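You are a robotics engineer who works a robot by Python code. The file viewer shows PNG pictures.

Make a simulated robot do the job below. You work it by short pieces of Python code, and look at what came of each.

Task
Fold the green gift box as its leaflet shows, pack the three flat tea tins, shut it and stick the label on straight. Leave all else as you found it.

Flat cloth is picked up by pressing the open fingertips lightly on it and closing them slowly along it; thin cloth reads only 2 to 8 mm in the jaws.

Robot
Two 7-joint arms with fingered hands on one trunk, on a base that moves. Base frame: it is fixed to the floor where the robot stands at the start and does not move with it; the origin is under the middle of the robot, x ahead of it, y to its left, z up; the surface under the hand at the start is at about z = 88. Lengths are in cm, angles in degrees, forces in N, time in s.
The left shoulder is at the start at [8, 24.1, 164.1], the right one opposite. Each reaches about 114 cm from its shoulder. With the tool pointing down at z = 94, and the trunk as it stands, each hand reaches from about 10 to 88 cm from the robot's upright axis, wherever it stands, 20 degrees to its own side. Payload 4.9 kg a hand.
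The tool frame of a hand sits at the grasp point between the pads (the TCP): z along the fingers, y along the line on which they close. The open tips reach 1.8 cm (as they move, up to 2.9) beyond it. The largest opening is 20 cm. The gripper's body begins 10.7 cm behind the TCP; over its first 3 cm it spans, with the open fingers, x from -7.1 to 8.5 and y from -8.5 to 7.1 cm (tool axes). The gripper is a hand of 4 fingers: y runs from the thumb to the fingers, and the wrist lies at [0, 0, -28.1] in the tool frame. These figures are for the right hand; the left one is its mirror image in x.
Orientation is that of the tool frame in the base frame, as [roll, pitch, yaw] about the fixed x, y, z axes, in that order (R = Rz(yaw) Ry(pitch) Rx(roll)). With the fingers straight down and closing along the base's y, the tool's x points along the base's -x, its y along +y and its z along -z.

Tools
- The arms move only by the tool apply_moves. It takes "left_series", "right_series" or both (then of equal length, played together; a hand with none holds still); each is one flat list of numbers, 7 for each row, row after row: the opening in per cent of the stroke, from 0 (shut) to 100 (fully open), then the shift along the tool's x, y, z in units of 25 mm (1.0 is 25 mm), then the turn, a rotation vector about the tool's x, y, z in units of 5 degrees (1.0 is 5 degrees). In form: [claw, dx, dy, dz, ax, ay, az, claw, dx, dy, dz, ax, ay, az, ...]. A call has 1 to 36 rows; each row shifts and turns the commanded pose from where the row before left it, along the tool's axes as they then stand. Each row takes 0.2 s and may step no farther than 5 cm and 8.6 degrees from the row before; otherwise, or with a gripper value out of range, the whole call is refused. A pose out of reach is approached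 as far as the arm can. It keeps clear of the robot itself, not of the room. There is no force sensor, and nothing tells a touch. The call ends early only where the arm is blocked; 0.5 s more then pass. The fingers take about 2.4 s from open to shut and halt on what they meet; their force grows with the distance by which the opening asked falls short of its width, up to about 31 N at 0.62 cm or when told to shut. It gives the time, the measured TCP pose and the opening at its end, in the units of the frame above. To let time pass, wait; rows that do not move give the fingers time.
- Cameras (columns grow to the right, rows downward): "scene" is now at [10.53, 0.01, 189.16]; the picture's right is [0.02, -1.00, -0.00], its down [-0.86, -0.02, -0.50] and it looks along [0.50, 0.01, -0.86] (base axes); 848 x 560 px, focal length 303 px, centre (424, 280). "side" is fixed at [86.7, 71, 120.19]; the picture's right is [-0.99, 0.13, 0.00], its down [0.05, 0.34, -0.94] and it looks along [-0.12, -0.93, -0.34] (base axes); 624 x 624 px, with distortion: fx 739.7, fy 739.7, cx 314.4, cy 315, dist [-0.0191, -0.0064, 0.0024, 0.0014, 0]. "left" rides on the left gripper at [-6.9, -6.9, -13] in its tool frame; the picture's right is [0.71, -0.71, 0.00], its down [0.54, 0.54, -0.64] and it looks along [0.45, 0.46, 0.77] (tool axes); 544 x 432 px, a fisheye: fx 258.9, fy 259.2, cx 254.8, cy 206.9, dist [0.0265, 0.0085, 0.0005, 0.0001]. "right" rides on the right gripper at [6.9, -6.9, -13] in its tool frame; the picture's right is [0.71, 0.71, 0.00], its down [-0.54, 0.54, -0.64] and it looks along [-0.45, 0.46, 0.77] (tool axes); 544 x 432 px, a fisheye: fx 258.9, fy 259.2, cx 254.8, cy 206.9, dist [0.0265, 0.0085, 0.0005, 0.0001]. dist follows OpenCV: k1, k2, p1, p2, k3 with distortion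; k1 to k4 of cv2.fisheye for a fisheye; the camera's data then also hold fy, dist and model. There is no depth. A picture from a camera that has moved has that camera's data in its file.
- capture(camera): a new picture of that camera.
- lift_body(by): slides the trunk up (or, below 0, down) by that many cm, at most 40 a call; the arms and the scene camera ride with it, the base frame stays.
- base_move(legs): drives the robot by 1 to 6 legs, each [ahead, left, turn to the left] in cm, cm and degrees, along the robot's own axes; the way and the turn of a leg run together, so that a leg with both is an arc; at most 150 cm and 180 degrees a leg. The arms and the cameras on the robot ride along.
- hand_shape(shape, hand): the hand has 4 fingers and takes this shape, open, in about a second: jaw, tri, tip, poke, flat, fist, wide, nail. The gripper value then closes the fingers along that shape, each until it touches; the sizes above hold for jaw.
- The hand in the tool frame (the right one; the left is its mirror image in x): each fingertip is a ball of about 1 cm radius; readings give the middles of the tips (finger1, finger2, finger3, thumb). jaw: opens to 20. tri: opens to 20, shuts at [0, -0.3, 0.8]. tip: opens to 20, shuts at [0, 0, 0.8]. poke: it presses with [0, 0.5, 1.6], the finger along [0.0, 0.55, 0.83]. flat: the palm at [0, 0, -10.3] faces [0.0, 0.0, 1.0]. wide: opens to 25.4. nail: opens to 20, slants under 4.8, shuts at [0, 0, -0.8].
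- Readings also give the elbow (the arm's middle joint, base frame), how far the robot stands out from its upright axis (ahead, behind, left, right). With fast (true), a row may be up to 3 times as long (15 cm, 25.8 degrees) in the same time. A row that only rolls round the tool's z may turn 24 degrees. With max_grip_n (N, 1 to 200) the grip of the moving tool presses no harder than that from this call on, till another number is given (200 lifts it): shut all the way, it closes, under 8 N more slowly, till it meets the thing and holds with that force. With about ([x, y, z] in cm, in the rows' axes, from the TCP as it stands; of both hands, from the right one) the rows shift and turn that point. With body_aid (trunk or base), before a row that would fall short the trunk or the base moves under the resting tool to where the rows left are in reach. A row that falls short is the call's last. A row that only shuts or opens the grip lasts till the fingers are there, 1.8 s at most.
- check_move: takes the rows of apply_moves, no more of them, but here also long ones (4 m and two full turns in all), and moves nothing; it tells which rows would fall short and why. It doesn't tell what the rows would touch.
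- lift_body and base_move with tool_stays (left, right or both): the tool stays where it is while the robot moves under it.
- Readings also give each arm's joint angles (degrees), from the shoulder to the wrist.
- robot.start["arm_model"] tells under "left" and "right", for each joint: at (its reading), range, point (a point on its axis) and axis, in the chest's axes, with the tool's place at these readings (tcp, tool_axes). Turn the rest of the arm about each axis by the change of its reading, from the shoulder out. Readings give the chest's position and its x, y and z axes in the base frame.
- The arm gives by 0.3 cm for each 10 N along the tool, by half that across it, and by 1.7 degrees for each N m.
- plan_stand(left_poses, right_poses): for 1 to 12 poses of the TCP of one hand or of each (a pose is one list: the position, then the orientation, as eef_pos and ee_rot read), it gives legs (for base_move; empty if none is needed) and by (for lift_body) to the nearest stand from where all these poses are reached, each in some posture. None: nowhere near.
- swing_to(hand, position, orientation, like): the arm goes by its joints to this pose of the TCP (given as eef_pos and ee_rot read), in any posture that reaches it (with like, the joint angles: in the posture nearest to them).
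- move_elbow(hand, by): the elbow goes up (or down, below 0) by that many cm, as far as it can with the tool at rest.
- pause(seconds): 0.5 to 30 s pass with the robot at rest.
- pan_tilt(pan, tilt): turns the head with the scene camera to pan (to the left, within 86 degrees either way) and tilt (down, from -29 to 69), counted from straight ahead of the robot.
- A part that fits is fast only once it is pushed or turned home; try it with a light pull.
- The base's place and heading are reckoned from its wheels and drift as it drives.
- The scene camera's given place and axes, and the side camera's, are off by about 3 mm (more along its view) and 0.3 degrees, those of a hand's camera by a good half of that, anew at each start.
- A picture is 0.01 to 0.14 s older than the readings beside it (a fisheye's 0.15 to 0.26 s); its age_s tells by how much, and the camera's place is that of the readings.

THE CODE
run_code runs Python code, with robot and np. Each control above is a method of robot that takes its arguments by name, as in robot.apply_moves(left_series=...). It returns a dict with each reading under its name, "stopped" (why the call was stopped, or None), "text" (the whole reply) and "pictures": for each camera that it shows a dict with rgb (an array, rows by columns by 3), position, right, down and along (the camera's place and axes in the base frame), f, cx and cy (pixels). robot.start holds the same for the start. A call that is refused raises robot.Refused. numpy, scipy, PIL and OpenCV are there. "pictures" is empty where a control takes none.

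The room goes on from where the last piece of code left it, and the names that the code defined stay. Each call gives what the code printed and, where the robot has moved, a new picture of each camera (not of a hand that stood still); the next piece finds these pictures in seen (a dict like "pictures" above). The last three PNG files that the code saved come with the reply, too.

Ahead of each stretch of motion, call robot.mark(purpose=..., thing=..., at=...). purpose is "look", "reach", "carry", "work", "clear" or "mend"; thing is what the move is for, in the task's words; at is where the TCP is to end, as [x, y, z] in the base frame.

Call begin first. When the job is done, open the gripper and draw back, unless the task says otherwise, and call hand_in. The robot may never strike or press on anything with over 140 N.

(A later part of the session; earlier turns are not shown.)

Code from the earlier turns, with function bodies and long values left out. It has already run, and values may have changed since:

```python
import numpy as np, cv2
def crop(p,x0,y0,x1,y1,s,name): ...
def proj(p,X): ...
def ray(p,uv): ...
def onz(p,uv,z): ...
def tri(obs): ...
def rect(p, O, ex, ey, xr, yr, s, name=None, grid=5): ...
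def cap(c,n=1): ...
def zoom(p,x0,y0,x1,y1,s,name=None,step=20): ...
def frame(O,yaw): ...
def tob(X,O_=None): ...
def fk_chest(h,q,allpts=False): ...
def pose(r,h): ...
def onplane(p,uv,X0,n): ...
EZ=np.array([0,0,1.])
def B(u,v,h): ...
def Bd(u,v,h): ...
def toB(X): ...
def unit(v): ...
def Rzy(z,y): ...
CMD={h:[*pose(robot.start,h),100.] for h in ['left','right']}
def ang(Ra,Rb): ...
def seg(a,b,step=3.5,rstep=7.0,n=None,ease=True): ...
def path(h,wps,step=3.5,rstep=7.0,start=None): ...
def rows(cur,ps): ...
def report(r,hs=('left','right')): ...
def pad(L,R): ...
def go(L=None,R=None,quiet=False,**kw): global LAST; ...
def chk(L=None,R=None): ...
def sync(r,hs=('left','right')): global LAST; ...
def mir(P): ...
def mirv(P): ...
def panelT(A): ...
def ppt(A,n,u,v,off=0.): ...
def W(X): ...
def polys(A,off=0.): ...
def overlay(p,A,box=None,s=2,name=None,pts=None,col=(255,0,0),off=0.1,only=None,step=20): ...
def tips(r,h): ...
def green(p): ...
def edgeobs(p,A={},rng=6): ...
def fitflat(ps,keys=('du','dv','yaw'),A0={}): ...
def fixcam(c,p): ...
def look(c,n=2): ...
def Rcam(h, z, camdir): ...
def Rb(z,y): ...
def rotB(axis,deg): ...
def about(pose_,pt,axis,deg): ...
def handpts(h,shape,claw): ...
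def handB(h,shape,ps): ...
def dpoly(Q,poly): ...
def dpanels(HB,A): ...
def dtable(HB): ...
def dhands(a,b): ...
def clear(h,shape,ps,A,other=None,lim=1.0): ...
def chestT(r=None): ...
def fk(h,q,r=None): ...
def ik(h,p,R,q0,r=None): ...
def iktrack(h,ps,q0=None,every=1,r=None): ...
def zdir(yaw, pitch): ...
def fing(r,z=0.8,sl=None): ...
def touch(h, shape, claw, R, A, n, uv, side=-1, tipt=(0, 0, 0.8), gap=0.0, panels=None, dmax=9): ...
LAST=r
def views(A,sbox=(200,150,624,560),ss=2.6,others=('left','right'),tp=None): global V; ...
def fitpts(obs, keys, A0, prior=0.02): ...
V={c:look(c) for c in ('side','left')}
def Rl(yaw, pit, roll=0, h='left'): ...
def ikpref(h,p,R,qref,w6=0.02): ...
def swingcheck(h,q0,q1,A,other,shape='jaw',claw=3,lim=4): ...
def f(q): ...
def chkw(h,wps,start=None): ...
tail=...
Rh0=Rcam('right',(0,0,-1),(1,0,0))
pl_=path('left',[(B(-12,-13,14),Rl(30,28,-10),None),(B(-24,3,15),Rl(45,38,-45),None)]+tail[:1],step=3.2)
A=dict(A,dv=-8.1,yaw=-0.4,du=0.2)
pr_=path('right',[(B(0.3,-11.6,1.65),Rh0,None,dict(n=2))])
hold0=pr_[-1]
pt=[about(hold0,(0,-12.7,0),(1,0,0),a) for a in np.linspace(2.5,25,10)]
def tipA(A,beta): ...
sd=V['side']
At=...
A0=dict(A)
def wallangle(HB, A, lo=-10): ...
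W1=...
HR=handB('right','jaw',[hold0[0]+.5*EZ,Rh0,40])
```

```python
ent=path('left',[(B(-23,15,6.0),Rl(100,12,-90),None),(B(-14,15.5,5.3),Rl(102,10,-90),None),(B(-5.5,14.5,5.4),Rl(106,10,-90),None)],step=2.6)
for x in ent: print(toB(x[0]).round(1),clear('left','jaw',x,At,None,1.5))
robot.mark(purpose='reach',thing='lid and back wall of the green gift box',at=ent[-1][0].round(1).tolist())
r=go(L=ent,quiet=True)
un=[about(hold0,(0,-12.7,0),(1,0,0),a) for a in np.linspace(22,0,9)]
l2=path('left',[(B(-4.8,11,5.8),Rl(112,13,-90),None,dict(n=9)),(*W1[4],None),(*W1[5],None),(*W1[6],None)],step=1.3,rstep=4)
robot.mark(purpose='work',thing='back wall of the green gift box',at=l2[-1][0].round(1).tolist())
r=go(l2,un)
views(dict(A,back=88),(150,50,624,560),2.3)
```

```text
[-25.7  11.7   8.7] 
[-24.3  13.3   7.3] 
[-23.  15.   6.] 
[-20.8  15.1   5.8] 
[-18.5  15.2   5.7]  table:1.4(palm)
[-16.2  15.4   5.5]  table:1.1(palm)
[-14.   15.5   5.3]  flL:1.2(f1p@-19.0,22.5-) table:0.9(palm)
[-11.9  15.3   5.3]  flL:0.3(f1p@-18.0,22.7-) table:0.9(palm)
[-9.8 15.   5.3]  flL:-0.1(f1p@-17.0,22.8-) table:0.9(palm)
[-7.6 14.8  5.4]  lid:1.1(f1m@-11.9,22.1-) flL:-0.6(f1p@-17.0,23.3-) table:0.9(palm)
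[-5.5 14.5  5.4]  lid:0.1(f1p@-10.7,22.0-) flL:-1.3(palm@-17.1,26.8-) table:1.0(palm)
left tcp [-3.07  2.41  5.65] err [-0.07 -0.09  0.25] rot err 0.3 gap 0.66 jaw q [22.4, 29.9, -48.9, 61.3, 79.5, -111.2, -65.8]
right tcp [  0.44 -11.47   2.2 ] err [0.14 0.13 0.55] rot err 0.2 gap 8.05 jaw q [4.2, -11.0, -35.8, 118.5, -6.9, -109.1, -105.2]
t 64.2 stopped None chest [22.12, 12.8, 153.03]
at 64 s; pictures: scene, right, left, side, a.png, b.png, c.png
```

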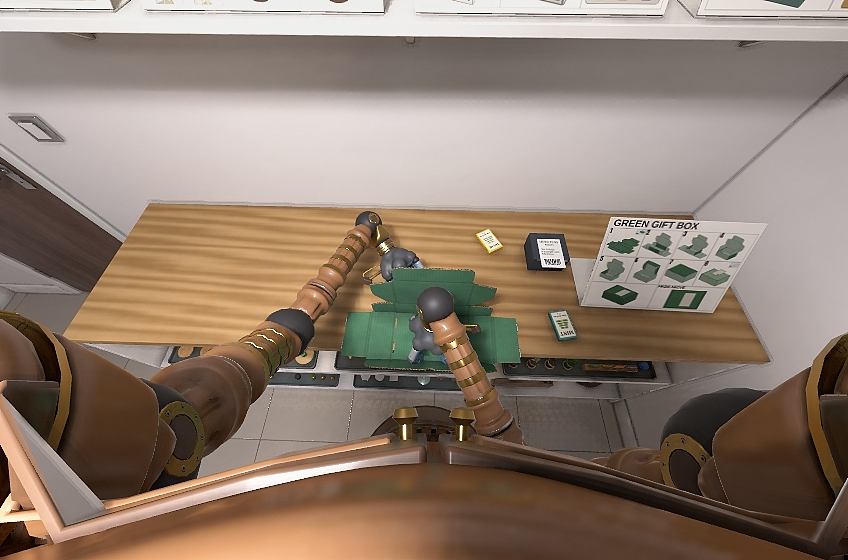

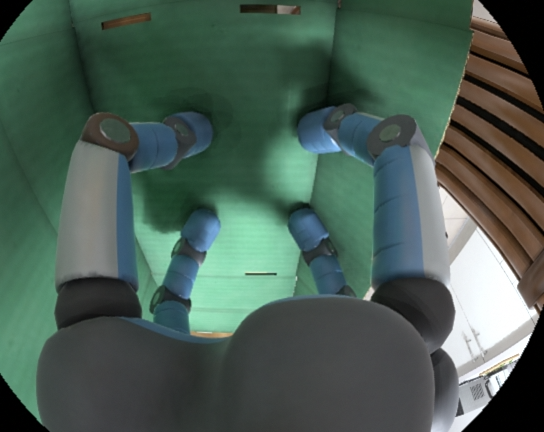

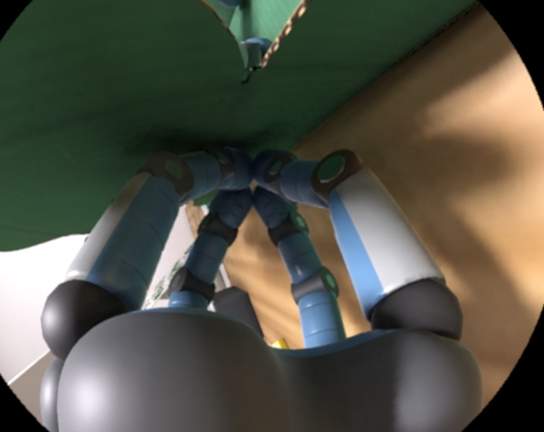

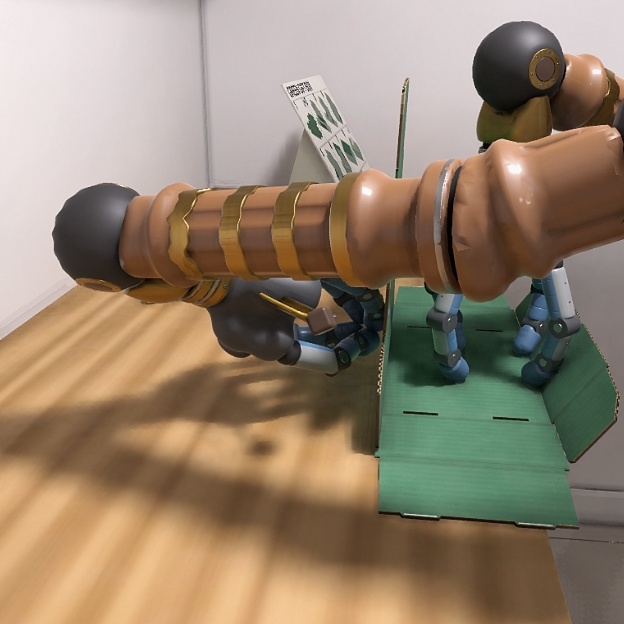

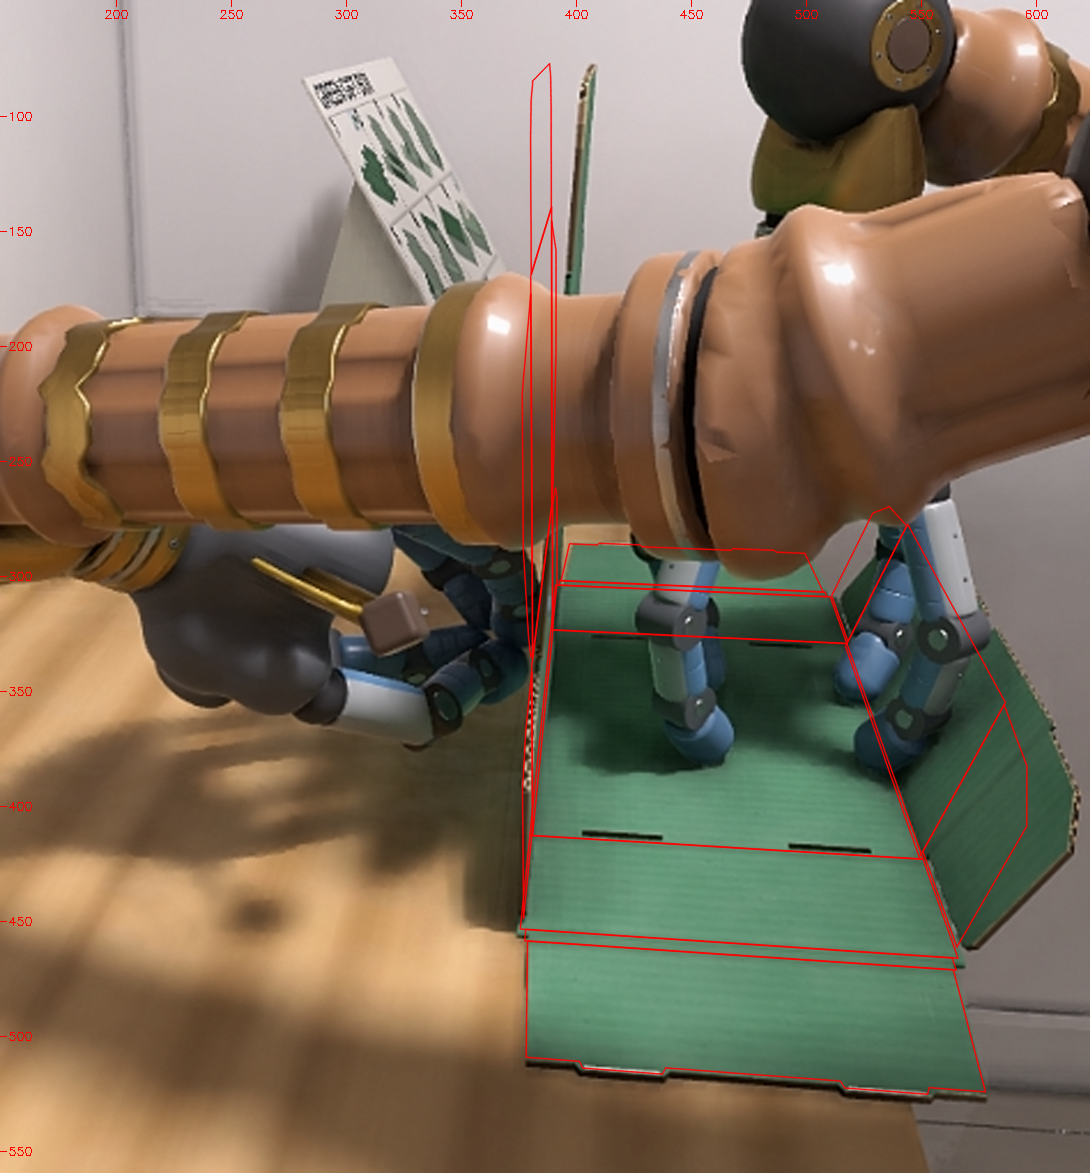

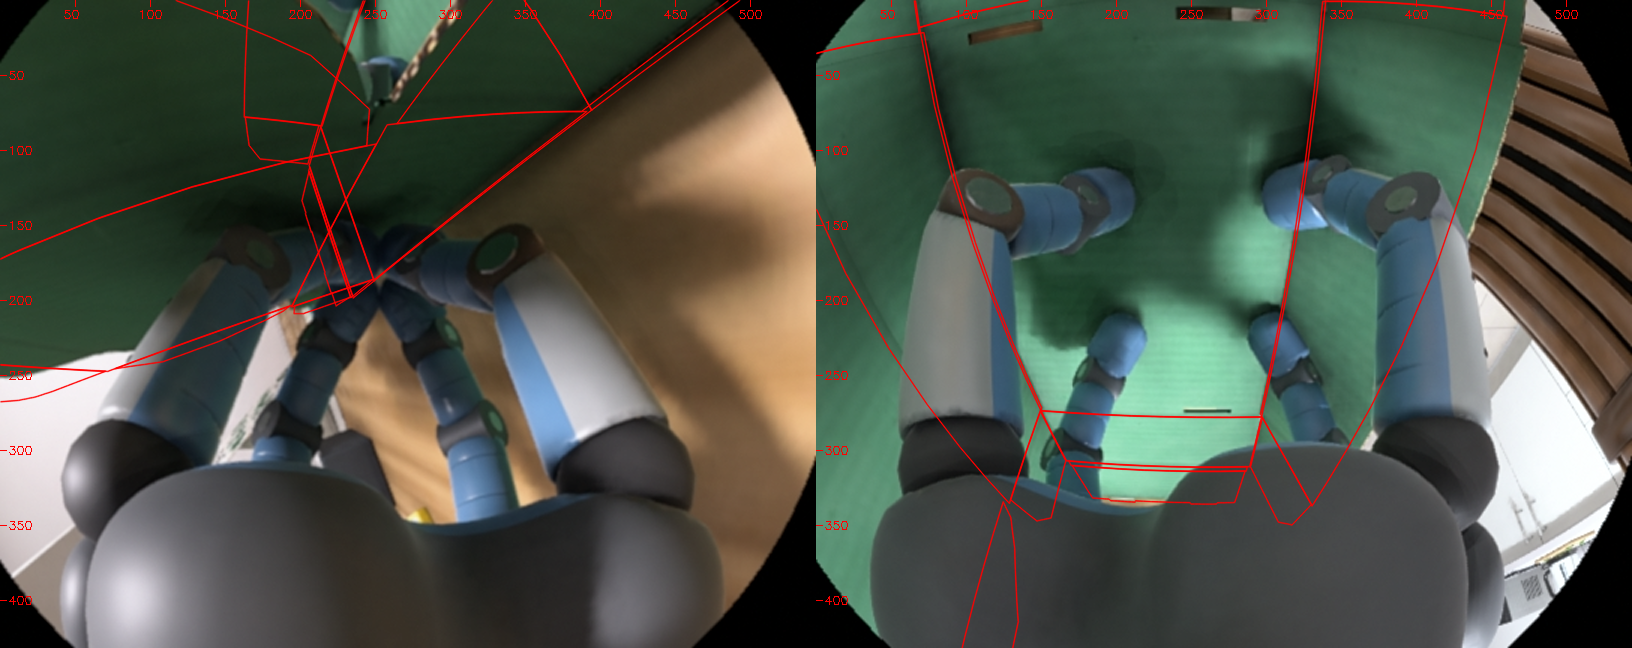

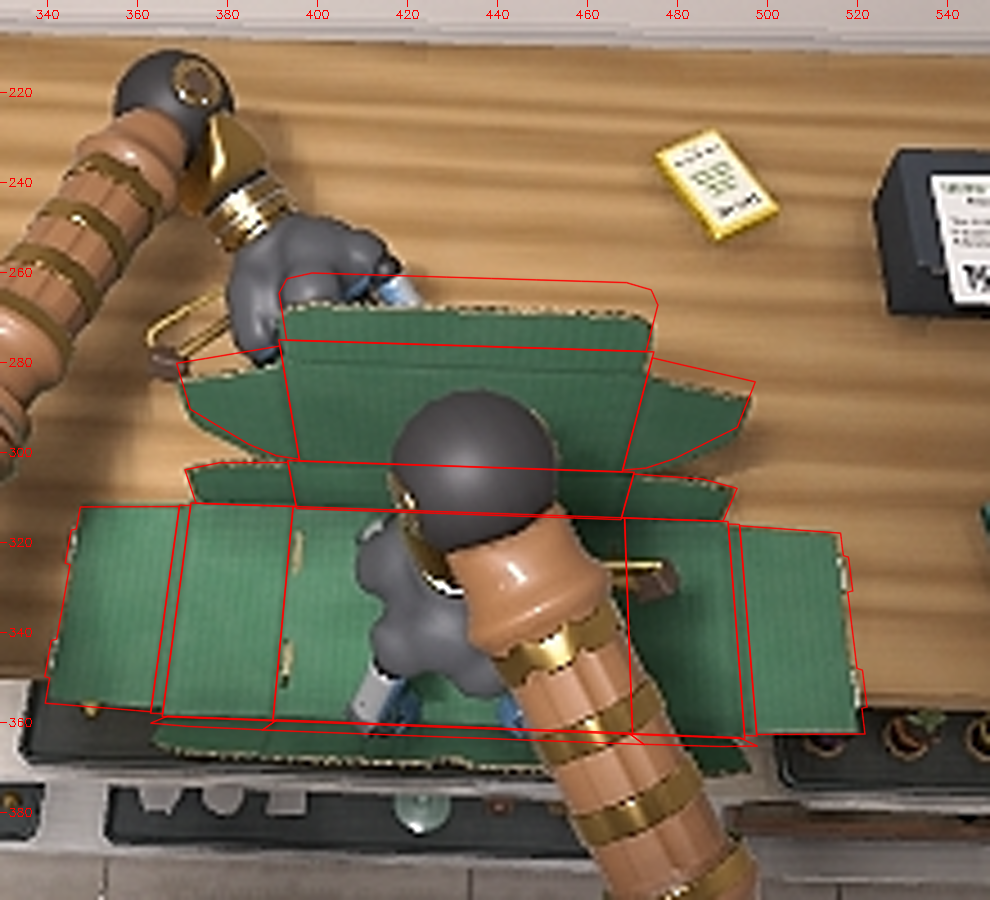

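```python
l2=path('left',[(*W1[7],None),(*W1[8],None),(B(-3,-1.9,4.75),Rl(144,40,-90),None)],step=0.8,rstep=3)
print(len(l2))
r2=[[CMD['right'][0],CMD['right'][1],40 if i<2 else 24] for i in range(len(l2))]
robot.mark(purpose='work',thing='back wall of the green gift box',at=l2[-1][0].round(1).tolist())
r=go(l2,r2); print(r['left_fingertips'],r['right_fingertips'])
views(dict(A,back=133,lid=-43,front=58),(150,50,624,560),2.3)
```

```text
8
left tcp [-2.97 -1.92  4.82] err [ 0.03 -0.02  0.07] rot err 0.3 gap 0.58 jaw q [36.3, 31.3, -73.2, 78.5, 77.6, -105.4, -60.5]
right tcp [  0.41 -11.51   2.2 ] err [0.11 0.09 0.55] rot err 0.6 gap 4.63 jaw q [4.1, -11.4, -35.8, 118.6, -7.4, -108.5, -105.2]
t 66.3 stopped None chest [22.07, 12.81, 153.08]
[[-1.27, -0.1, 0.88], [0.03, 1.38, 0.93], [1.29, -0.07, 0.83], [0.05, -1.33, 0.82]] [[3.17, -0.07, 0.63], [-0.02, 3.04, 0.77], [-3.03, 0.1, 0.71], [-0.03, -3.16, 0.67]]
at 66 s; pictures: scene, right, left, side, a.png, b.png, c.png
```

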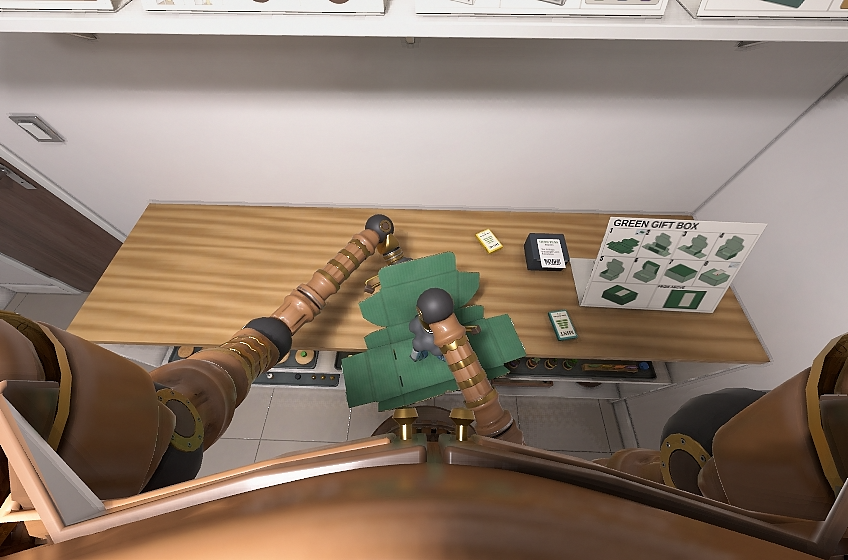

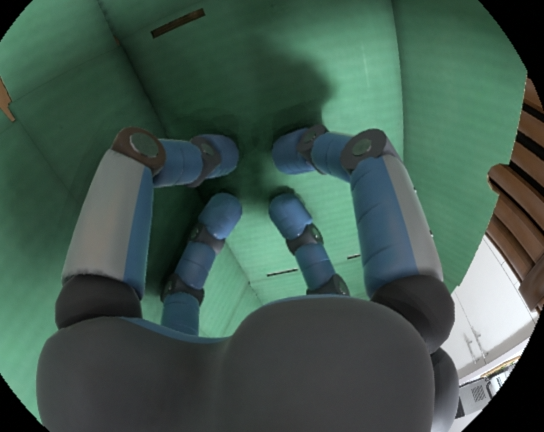

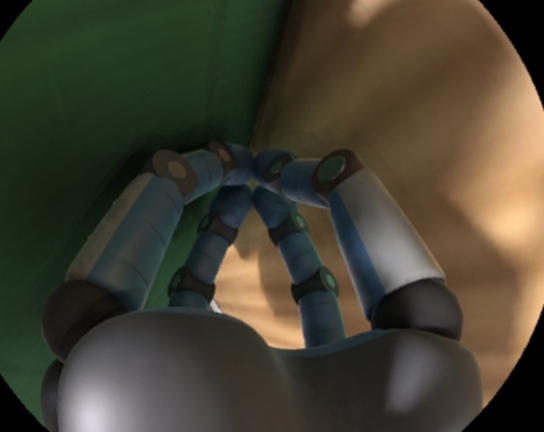

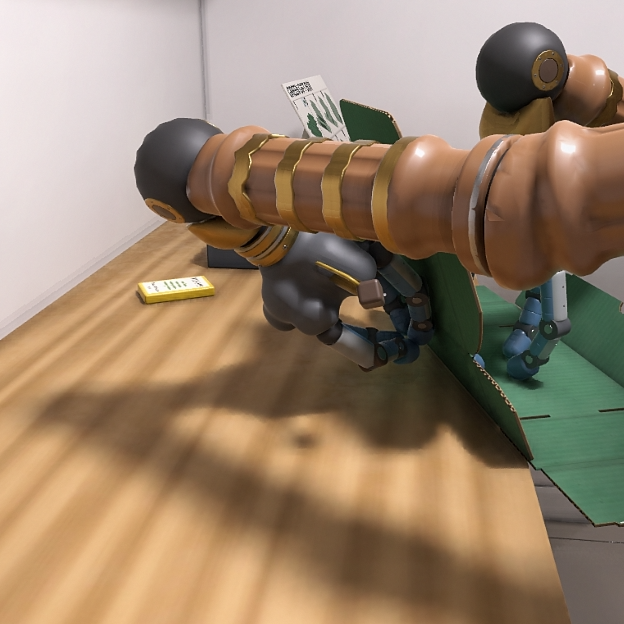

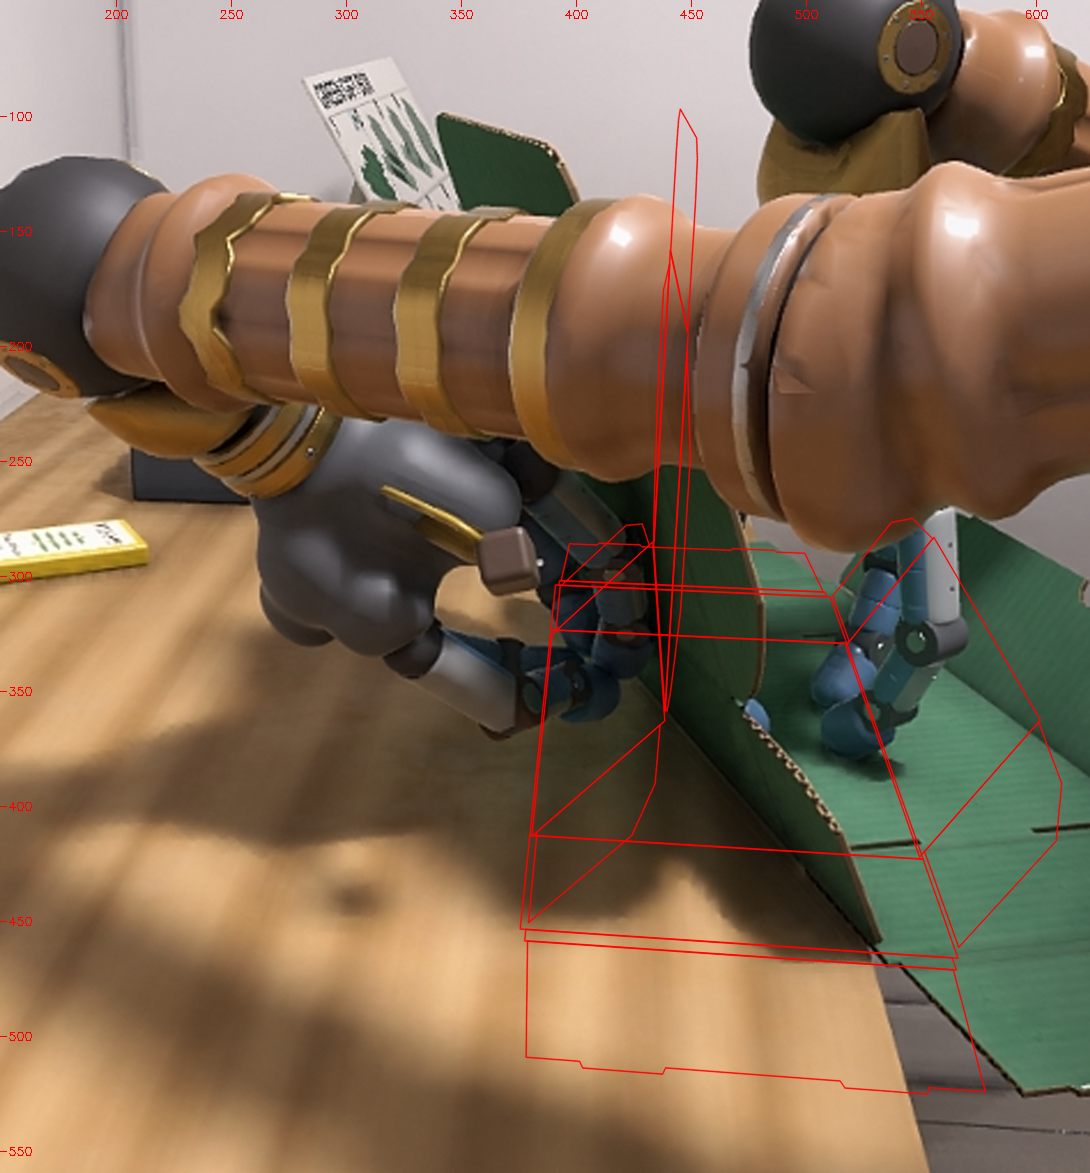

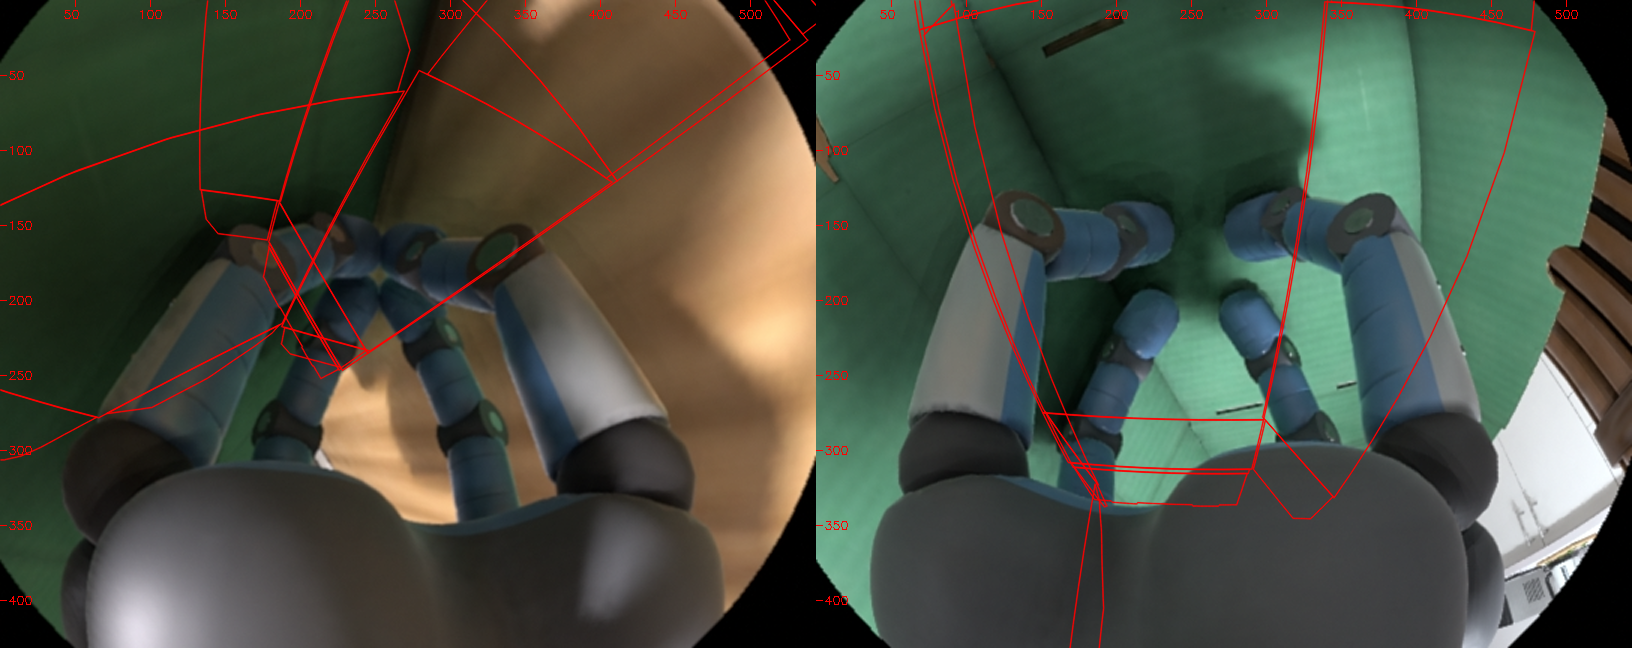

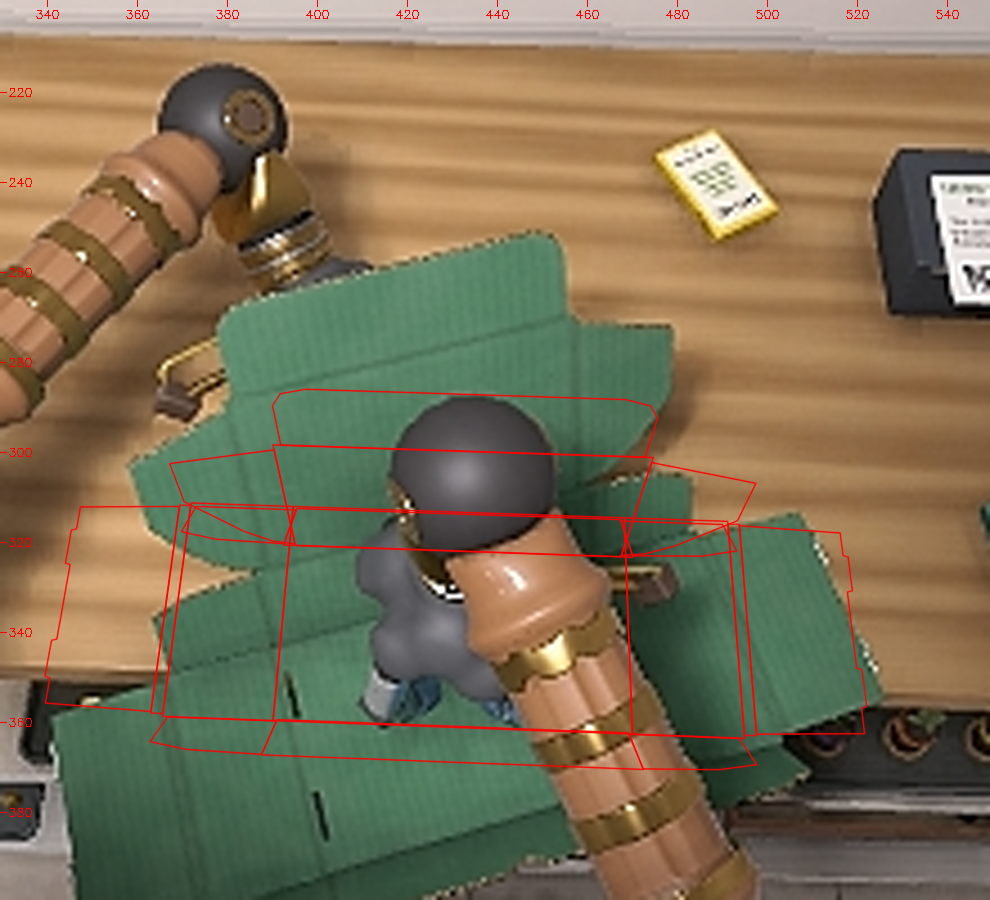

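```python
def zp(X,Y,box=(330,200),s=4.5): return np.array([box[0]+X/s-.5,box[1]+Y/s-.5])
sc=V['scene']
ob=[(sc,'iR',(27.1,7.1),zp(800,513)),(sc,'iR',(27.1,-7.1),zp(882,703)),(sc,'iL',(-27.1,7.1),zp(53,716)),(sc,'base',(-11.25,4.05),zp(293,695)),(sc,'base',(-11.25,-4.05),zp(321,817)),
(sc,'tuck',(-9.8,36.2),zp(222,315)),(sc,'tuck',(9.8,36.2),zp(555,237)),(sc,'flR',(17.2,27.1),zp(672,326)),(sc,'flL',(-17.2,27.1),zp(130,465)),(sc,'beR',(18.8,13.2),zp(692,480)),(V['side'],'beL',(-18.8,8),zp(877,943,(150,50),2.3)),(V['side'],'beL',(-18.8,13.2),zp(843,835,(150,50),2.3))]
A=fitpts(ob,['du','dv','yaw','back','lid'],dict(A,back=65,front=58,yaw=15,dv=-15)); print(A)
HR=handB('right','jaw',[pose(LAST,'right')[0],Rh0,21]); print(clear('right','jaw',[pose(LAST,'right')[0],Rh0,21],A,None,2)); print(clear('left','jaw',CMD['left'],A,HR,2))
print(toB(tips(LAST,'right')).round(1))
overlay(V['scene'],A,(330,220,550,440),4.5,'c.png'); overlay(V['right'],A,None,2,'b.png',step=50)
```

```text
resid [ 0.7 -0.3  1.8 -0.5 -1.4  0.9 -0.5  0.8 -0.3  0.5 -1.1  0.1  0.4 -0.6
  0.8  0.2 -1.6  0.3  0.3 -0.3  0.6  1.8 -1.2 -2.4]
{'du': 1.32, 'dv': -14.65, 'yaw': 17.75, 'front': 58, 'back': 68.31, 'lid': 1.66}
 base:0.1(f1d@1.5,0.5+) back:0.1(f3p@-2.8,14.6+) lid:0.2(f3p@-2.8,14.6+) table:0.3(f3d)
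 back:0.6(f1d@-1.6,15.2-) lid:0.4(f1p@-4.0,19.5-) hands:1.2(f1d/f3p)
[[  2.7 -13.7   1.5]
 [ -1.8 -13.6   1.4]
 [ -1.8  -9.4   1.5]
 [  2.6  -9.2   1.6]]
at 66 s; pictures: c.png, b.png
```

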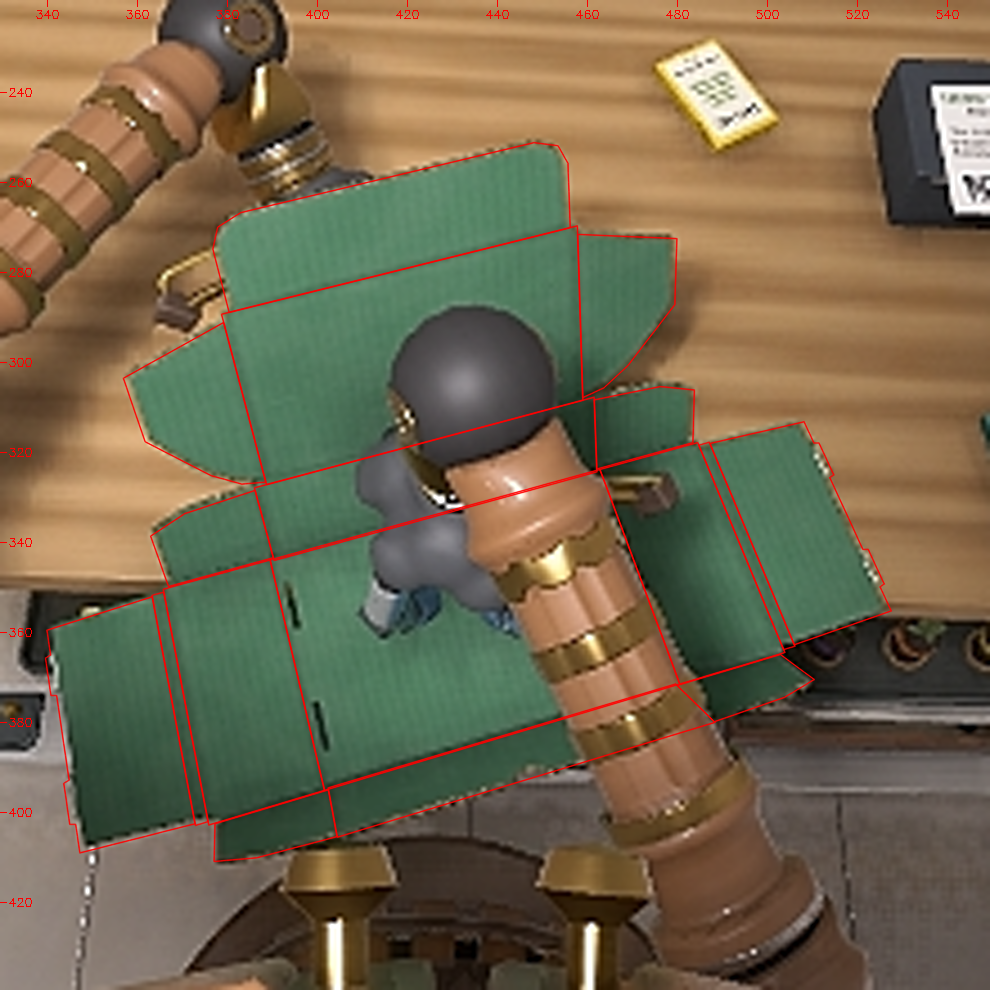

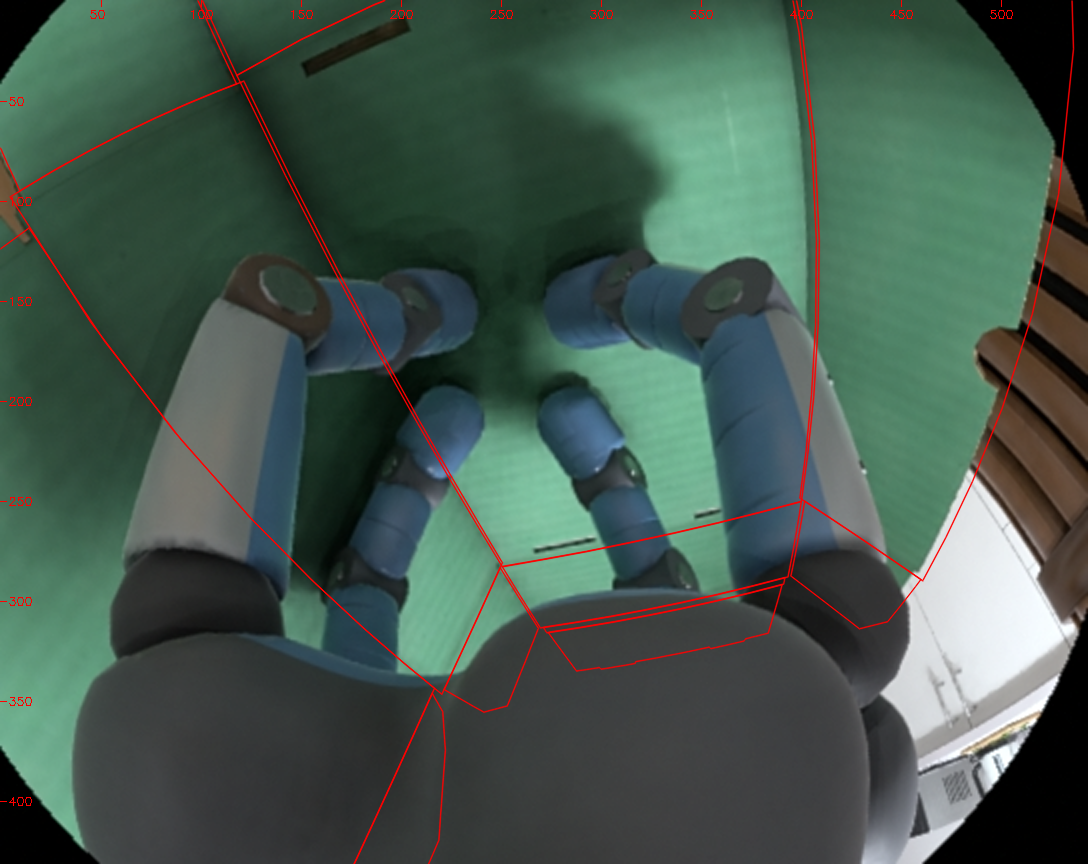

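```python
l2=path('left',[(*W1[7],None),(*W1[6],None),(*W1[5],None),(*W1[4],None),(B(-4.8,11,5.8),Rl(112,13,-90),None),(B(-5.5,16,5.4),Rl(108,11,-90),None)],step=1.5,rstep=5)
print(len(l2))
r2=[list(CMD['right'])]*6+path('right',[(B(0.3,-11.6,2.35),Rh0,30,dict(n=1)),(B(0.4,-9.5,2.4),Rh0,50,dict(n=4)),(B(0.4,-4.9,2.4),Rh0,50,dict(n=7))])
robot.mark(purpose='mend',thing='green gift box: push it back onto the table',at=r2[-1][0].round(1).tolist())
r=go(l2,r2); print(r['right_fingertips'])
A=dict(A,du=0.4,dv=-7.8,yaw=0,back=48,lid=0)
views(A,(150,50,624,560),2.3)
```

```text
16
left tcp [-5.57 16.07  5.48] err [-0.07  0.07  0.08] rot err 0.6 gap 0.57 jaw q [13.3, 45.4, -49.7, 17.3, 111.6, -98.2, -80.7]
right tcp [ 0.59 -4.88  2.69] err [0.19 0.02 0.29] rot err 0.4 gap 9.88 jaw q [5.0, -2.3, -35.6, 112.5, -1.8, -110.1, -103.9]
t 70.5 stopped None chest [22.35, 12.78, 153.13]
[[5.94, -0.05, 0.81], [0.0, 6.0, 0.76], [-5.92, -0.07, 0.81], [0.02, -5.97, 0.77]]
at 71 s; pictures: scene, right, left, side, a.png, b.png, c.png
```

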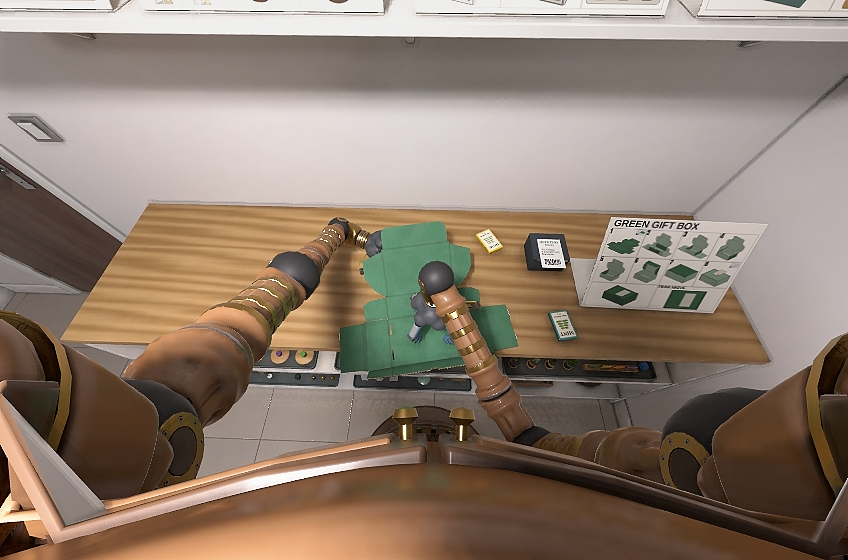

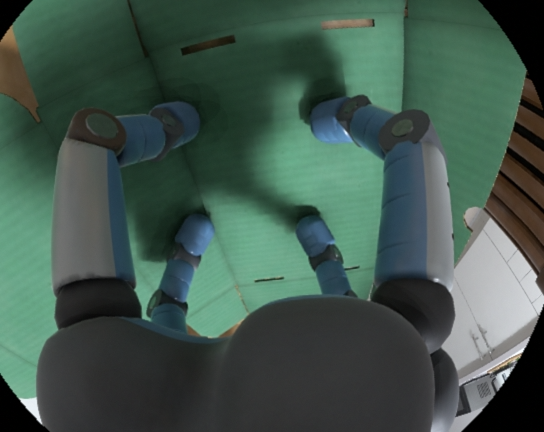

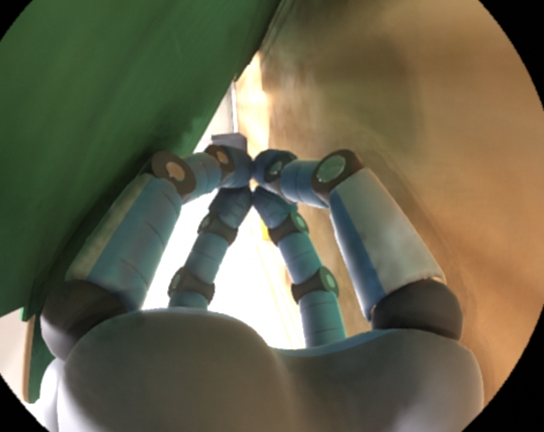

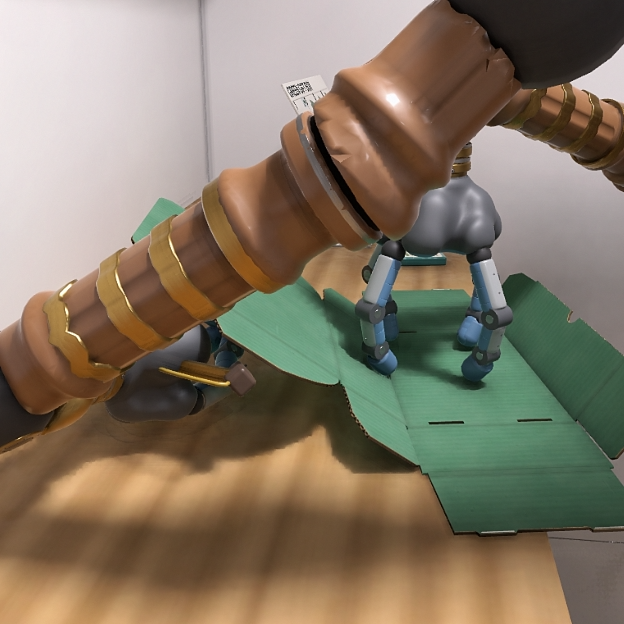

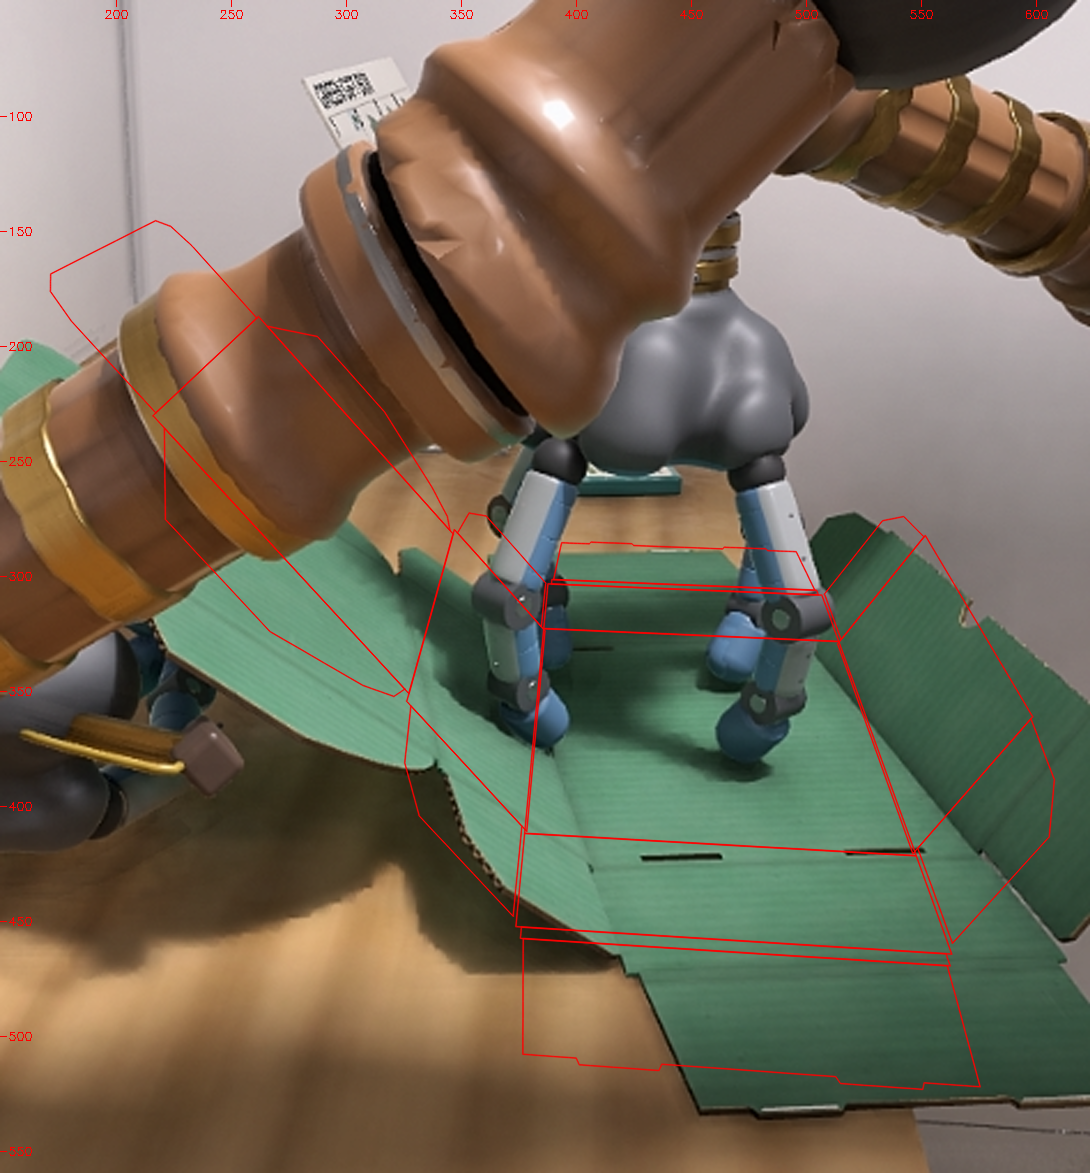

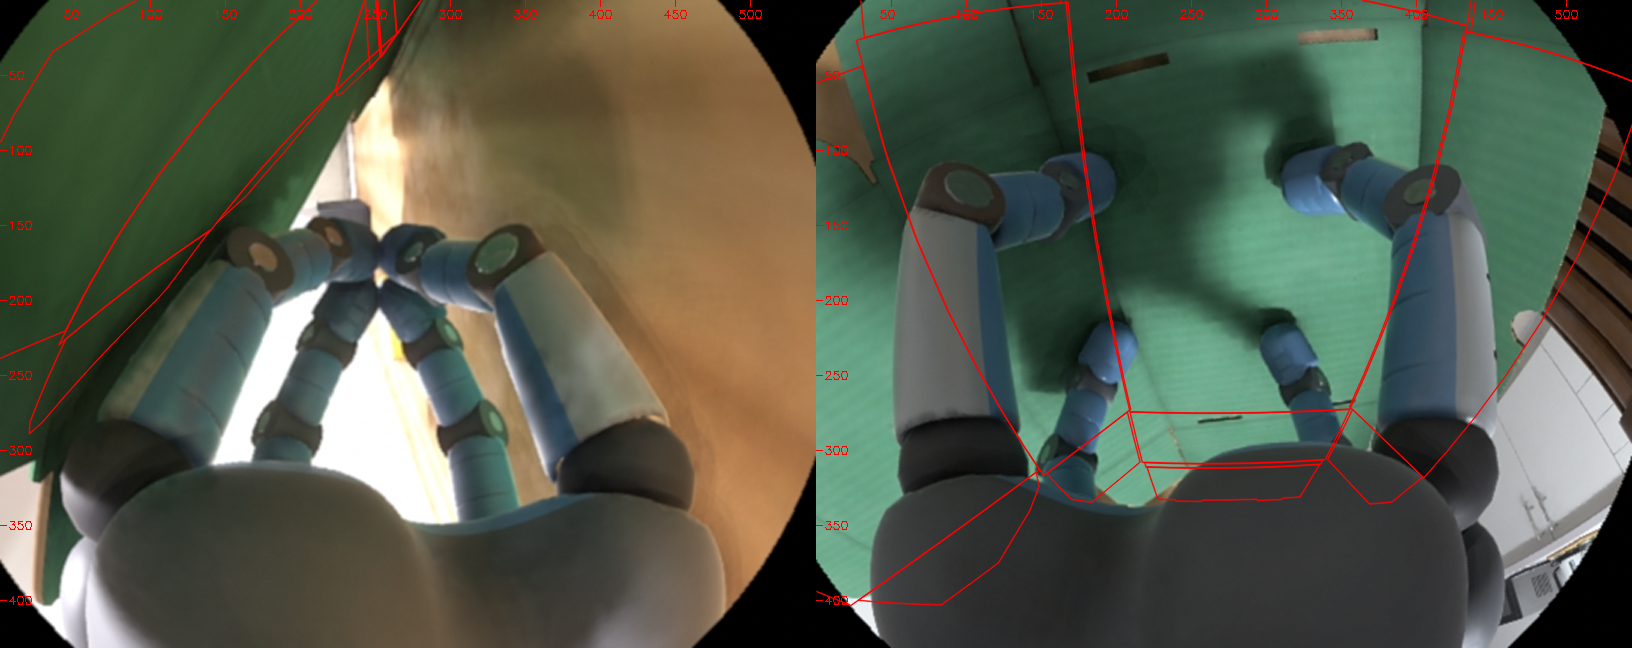

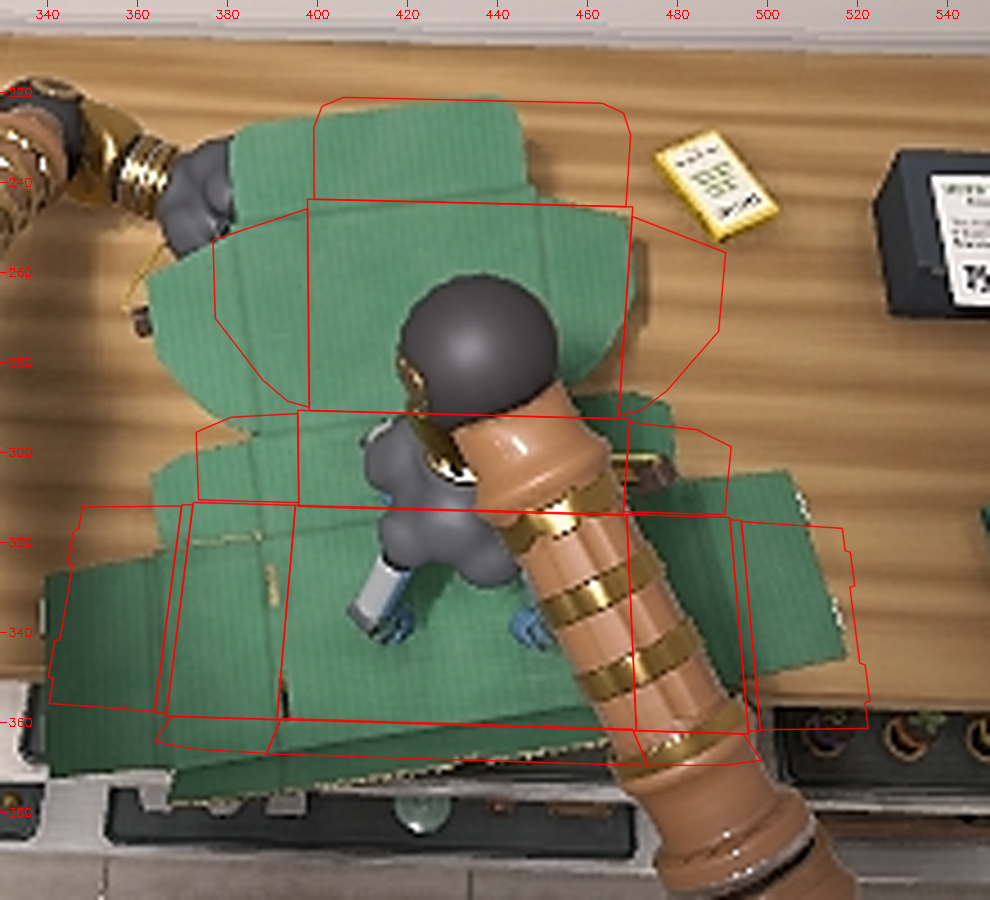

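```python
sc=V['scene']; sb=((150,50),2.3)
ob=[(sc,'iR',(27.1,7.1),zp(788,470)),(sc,'iR',(27.1,-7.1),zp(847,657)),(sc,'iL',(-27.1,7.1),zp(47,577)),(sc,'iL',(-27.1,-7.1),zp(50,776)),(sc,'base',(-11.25,4.05),zp(273,585)),
(sc,'tuck',(-9.8,36.2),zp(234,131)),(sc,'tuck',(9.8,36.2),zp(513,102)),(sc,'flR',(17.2,27.1),zp(634,213)),(sc,'flL',(-17.2,27.1),zp(148,286)),(sc,'feL',(-18.8,-13.1),zp(170,800)),
(V['side'],'iL',(-27.1,7.1),zp(699,1107,*sb)),(V['side'],'base',(-11.25,4.05),zp(681,857,*sb)),(V['side'],'beL',(-18.8,8),zp(615,955,*sb)),(V['side'],'beL',(-18.8,13.2),zp(503,888,*sb)),(V['side'],'feR',(18.8,-13.1),zp(826,517,*sb))]
A=fitpts(ob,['du','dv','yaw','back','lid','front'],dict(A,back=40,yaw=10)); print(A)
def BX(u,v,h,A_=None):
    a=A_ or A; y=np.radians(a['yaw']); return B(a['du']+u*np.cos(y)-v*np.sin(y),a['dv']+u*np.sin(y)+v*np.cos(y),h)
def RX(R,A_=None): return rotB((0,0,1),(A_ or A)['yaw'])@R
print('L now',clear('left','jaw',CMD['left'],A,None,2))
Rs=RX(Rh0)
r2=path('right',[(BX(0.5,1,6),RX(Rh0,dict(yaw=3)),50),(BX(0,-4,9.6),Rs,50),(BX(0,-8.6,9.2),Rs,50),(BX(0,-9.0,6),Rs,50),(BX(0,-8.2,3.6),Rs,50),(BX(0,-5.3,2.7),Rs,50),(BX(0,-5.3,1.3),Rs,50,dict(n=2))],step=2.2)
for x in r2: print(toB(x[0]).round(1),clear('right','jaw',x,A,None,.7))
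print(chkw('right',r2))
```

```text
resid [ 1.6  0.4  1.7  0.7 -1.   0.3 -1.   1.7  0.1  0.4 -0.1  0.2  0.  -0.7
 -0.7  0.5 -0.8 -2.  -1.   0.9 -0.5 -0.5 -0.4 -0.3  1.7  1.1 -1.1 -0.9
 -0.9  0.6]
{'du': -0.68, 'dv': -8.23, 'yaw': 10.43, 'front': 57.18, 'back': 34.98, 'lid': 0.1}
L now  lid:-0.2(f1p@-5.5,26.1-) flL:-0.2(f1p@-11.4,29.3-) tuck:0.1(palm@-10.8,32.0-) table:1.2(palm)
[ 0.  -6.   4.2] 
[-0.4 -7.2  6. ] 
[-0.2 -8.8  7.2] 
[ -0.1 -10.5   8.4] 
[  0.  -12.2   9.6] 
[  0.3 -13.7   9.5] 
[  0.6 -15.2   9.3] 
[  0.9 -16.7   9.2] 
[  0.9 -16.9   7.6]  front:0.4(f2d@-4.2,-16.2-)
[  0.9 -17.1   6. ]  front:0.7(f2d@-4.2,-15.0-)
[  0.9 -16.7   4.8] 
[  0.8 -16.3   3.6] 
[  0.5 -14.9   3.2]  front:-0.6(f2m@-5.4,-15.4-)
[  0.3 -13.4   2.7]  base:0.6(f3d@-4.2,-1.1+) front:-1.0(f1m@5.1,-12.5-)
[  0.3 -13.4   2. ]  base:-0.1(f3d@-4.2,-1.1+) front:-1.0(f1m@5.3,-12.8-) table:0.1(f3d)
[  0.3 -13.4   1.3]  base:-0.8(f3d@-4.2,-1.1+) front:-1.1(f2m@-5.4,-13.1-) table:-0.6(f3d)
right hand would fall short: row 4, 5, 6, 7, 8, 9, 10 (row 4: the arm would meet the robot's body; short by 1.0 cm and 1.0 degrees; another posture of the arm reaches the last pose; with body_aid the robot looks for a place from which the rows are in reach)
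at 71 s; pictures: scene, side
```

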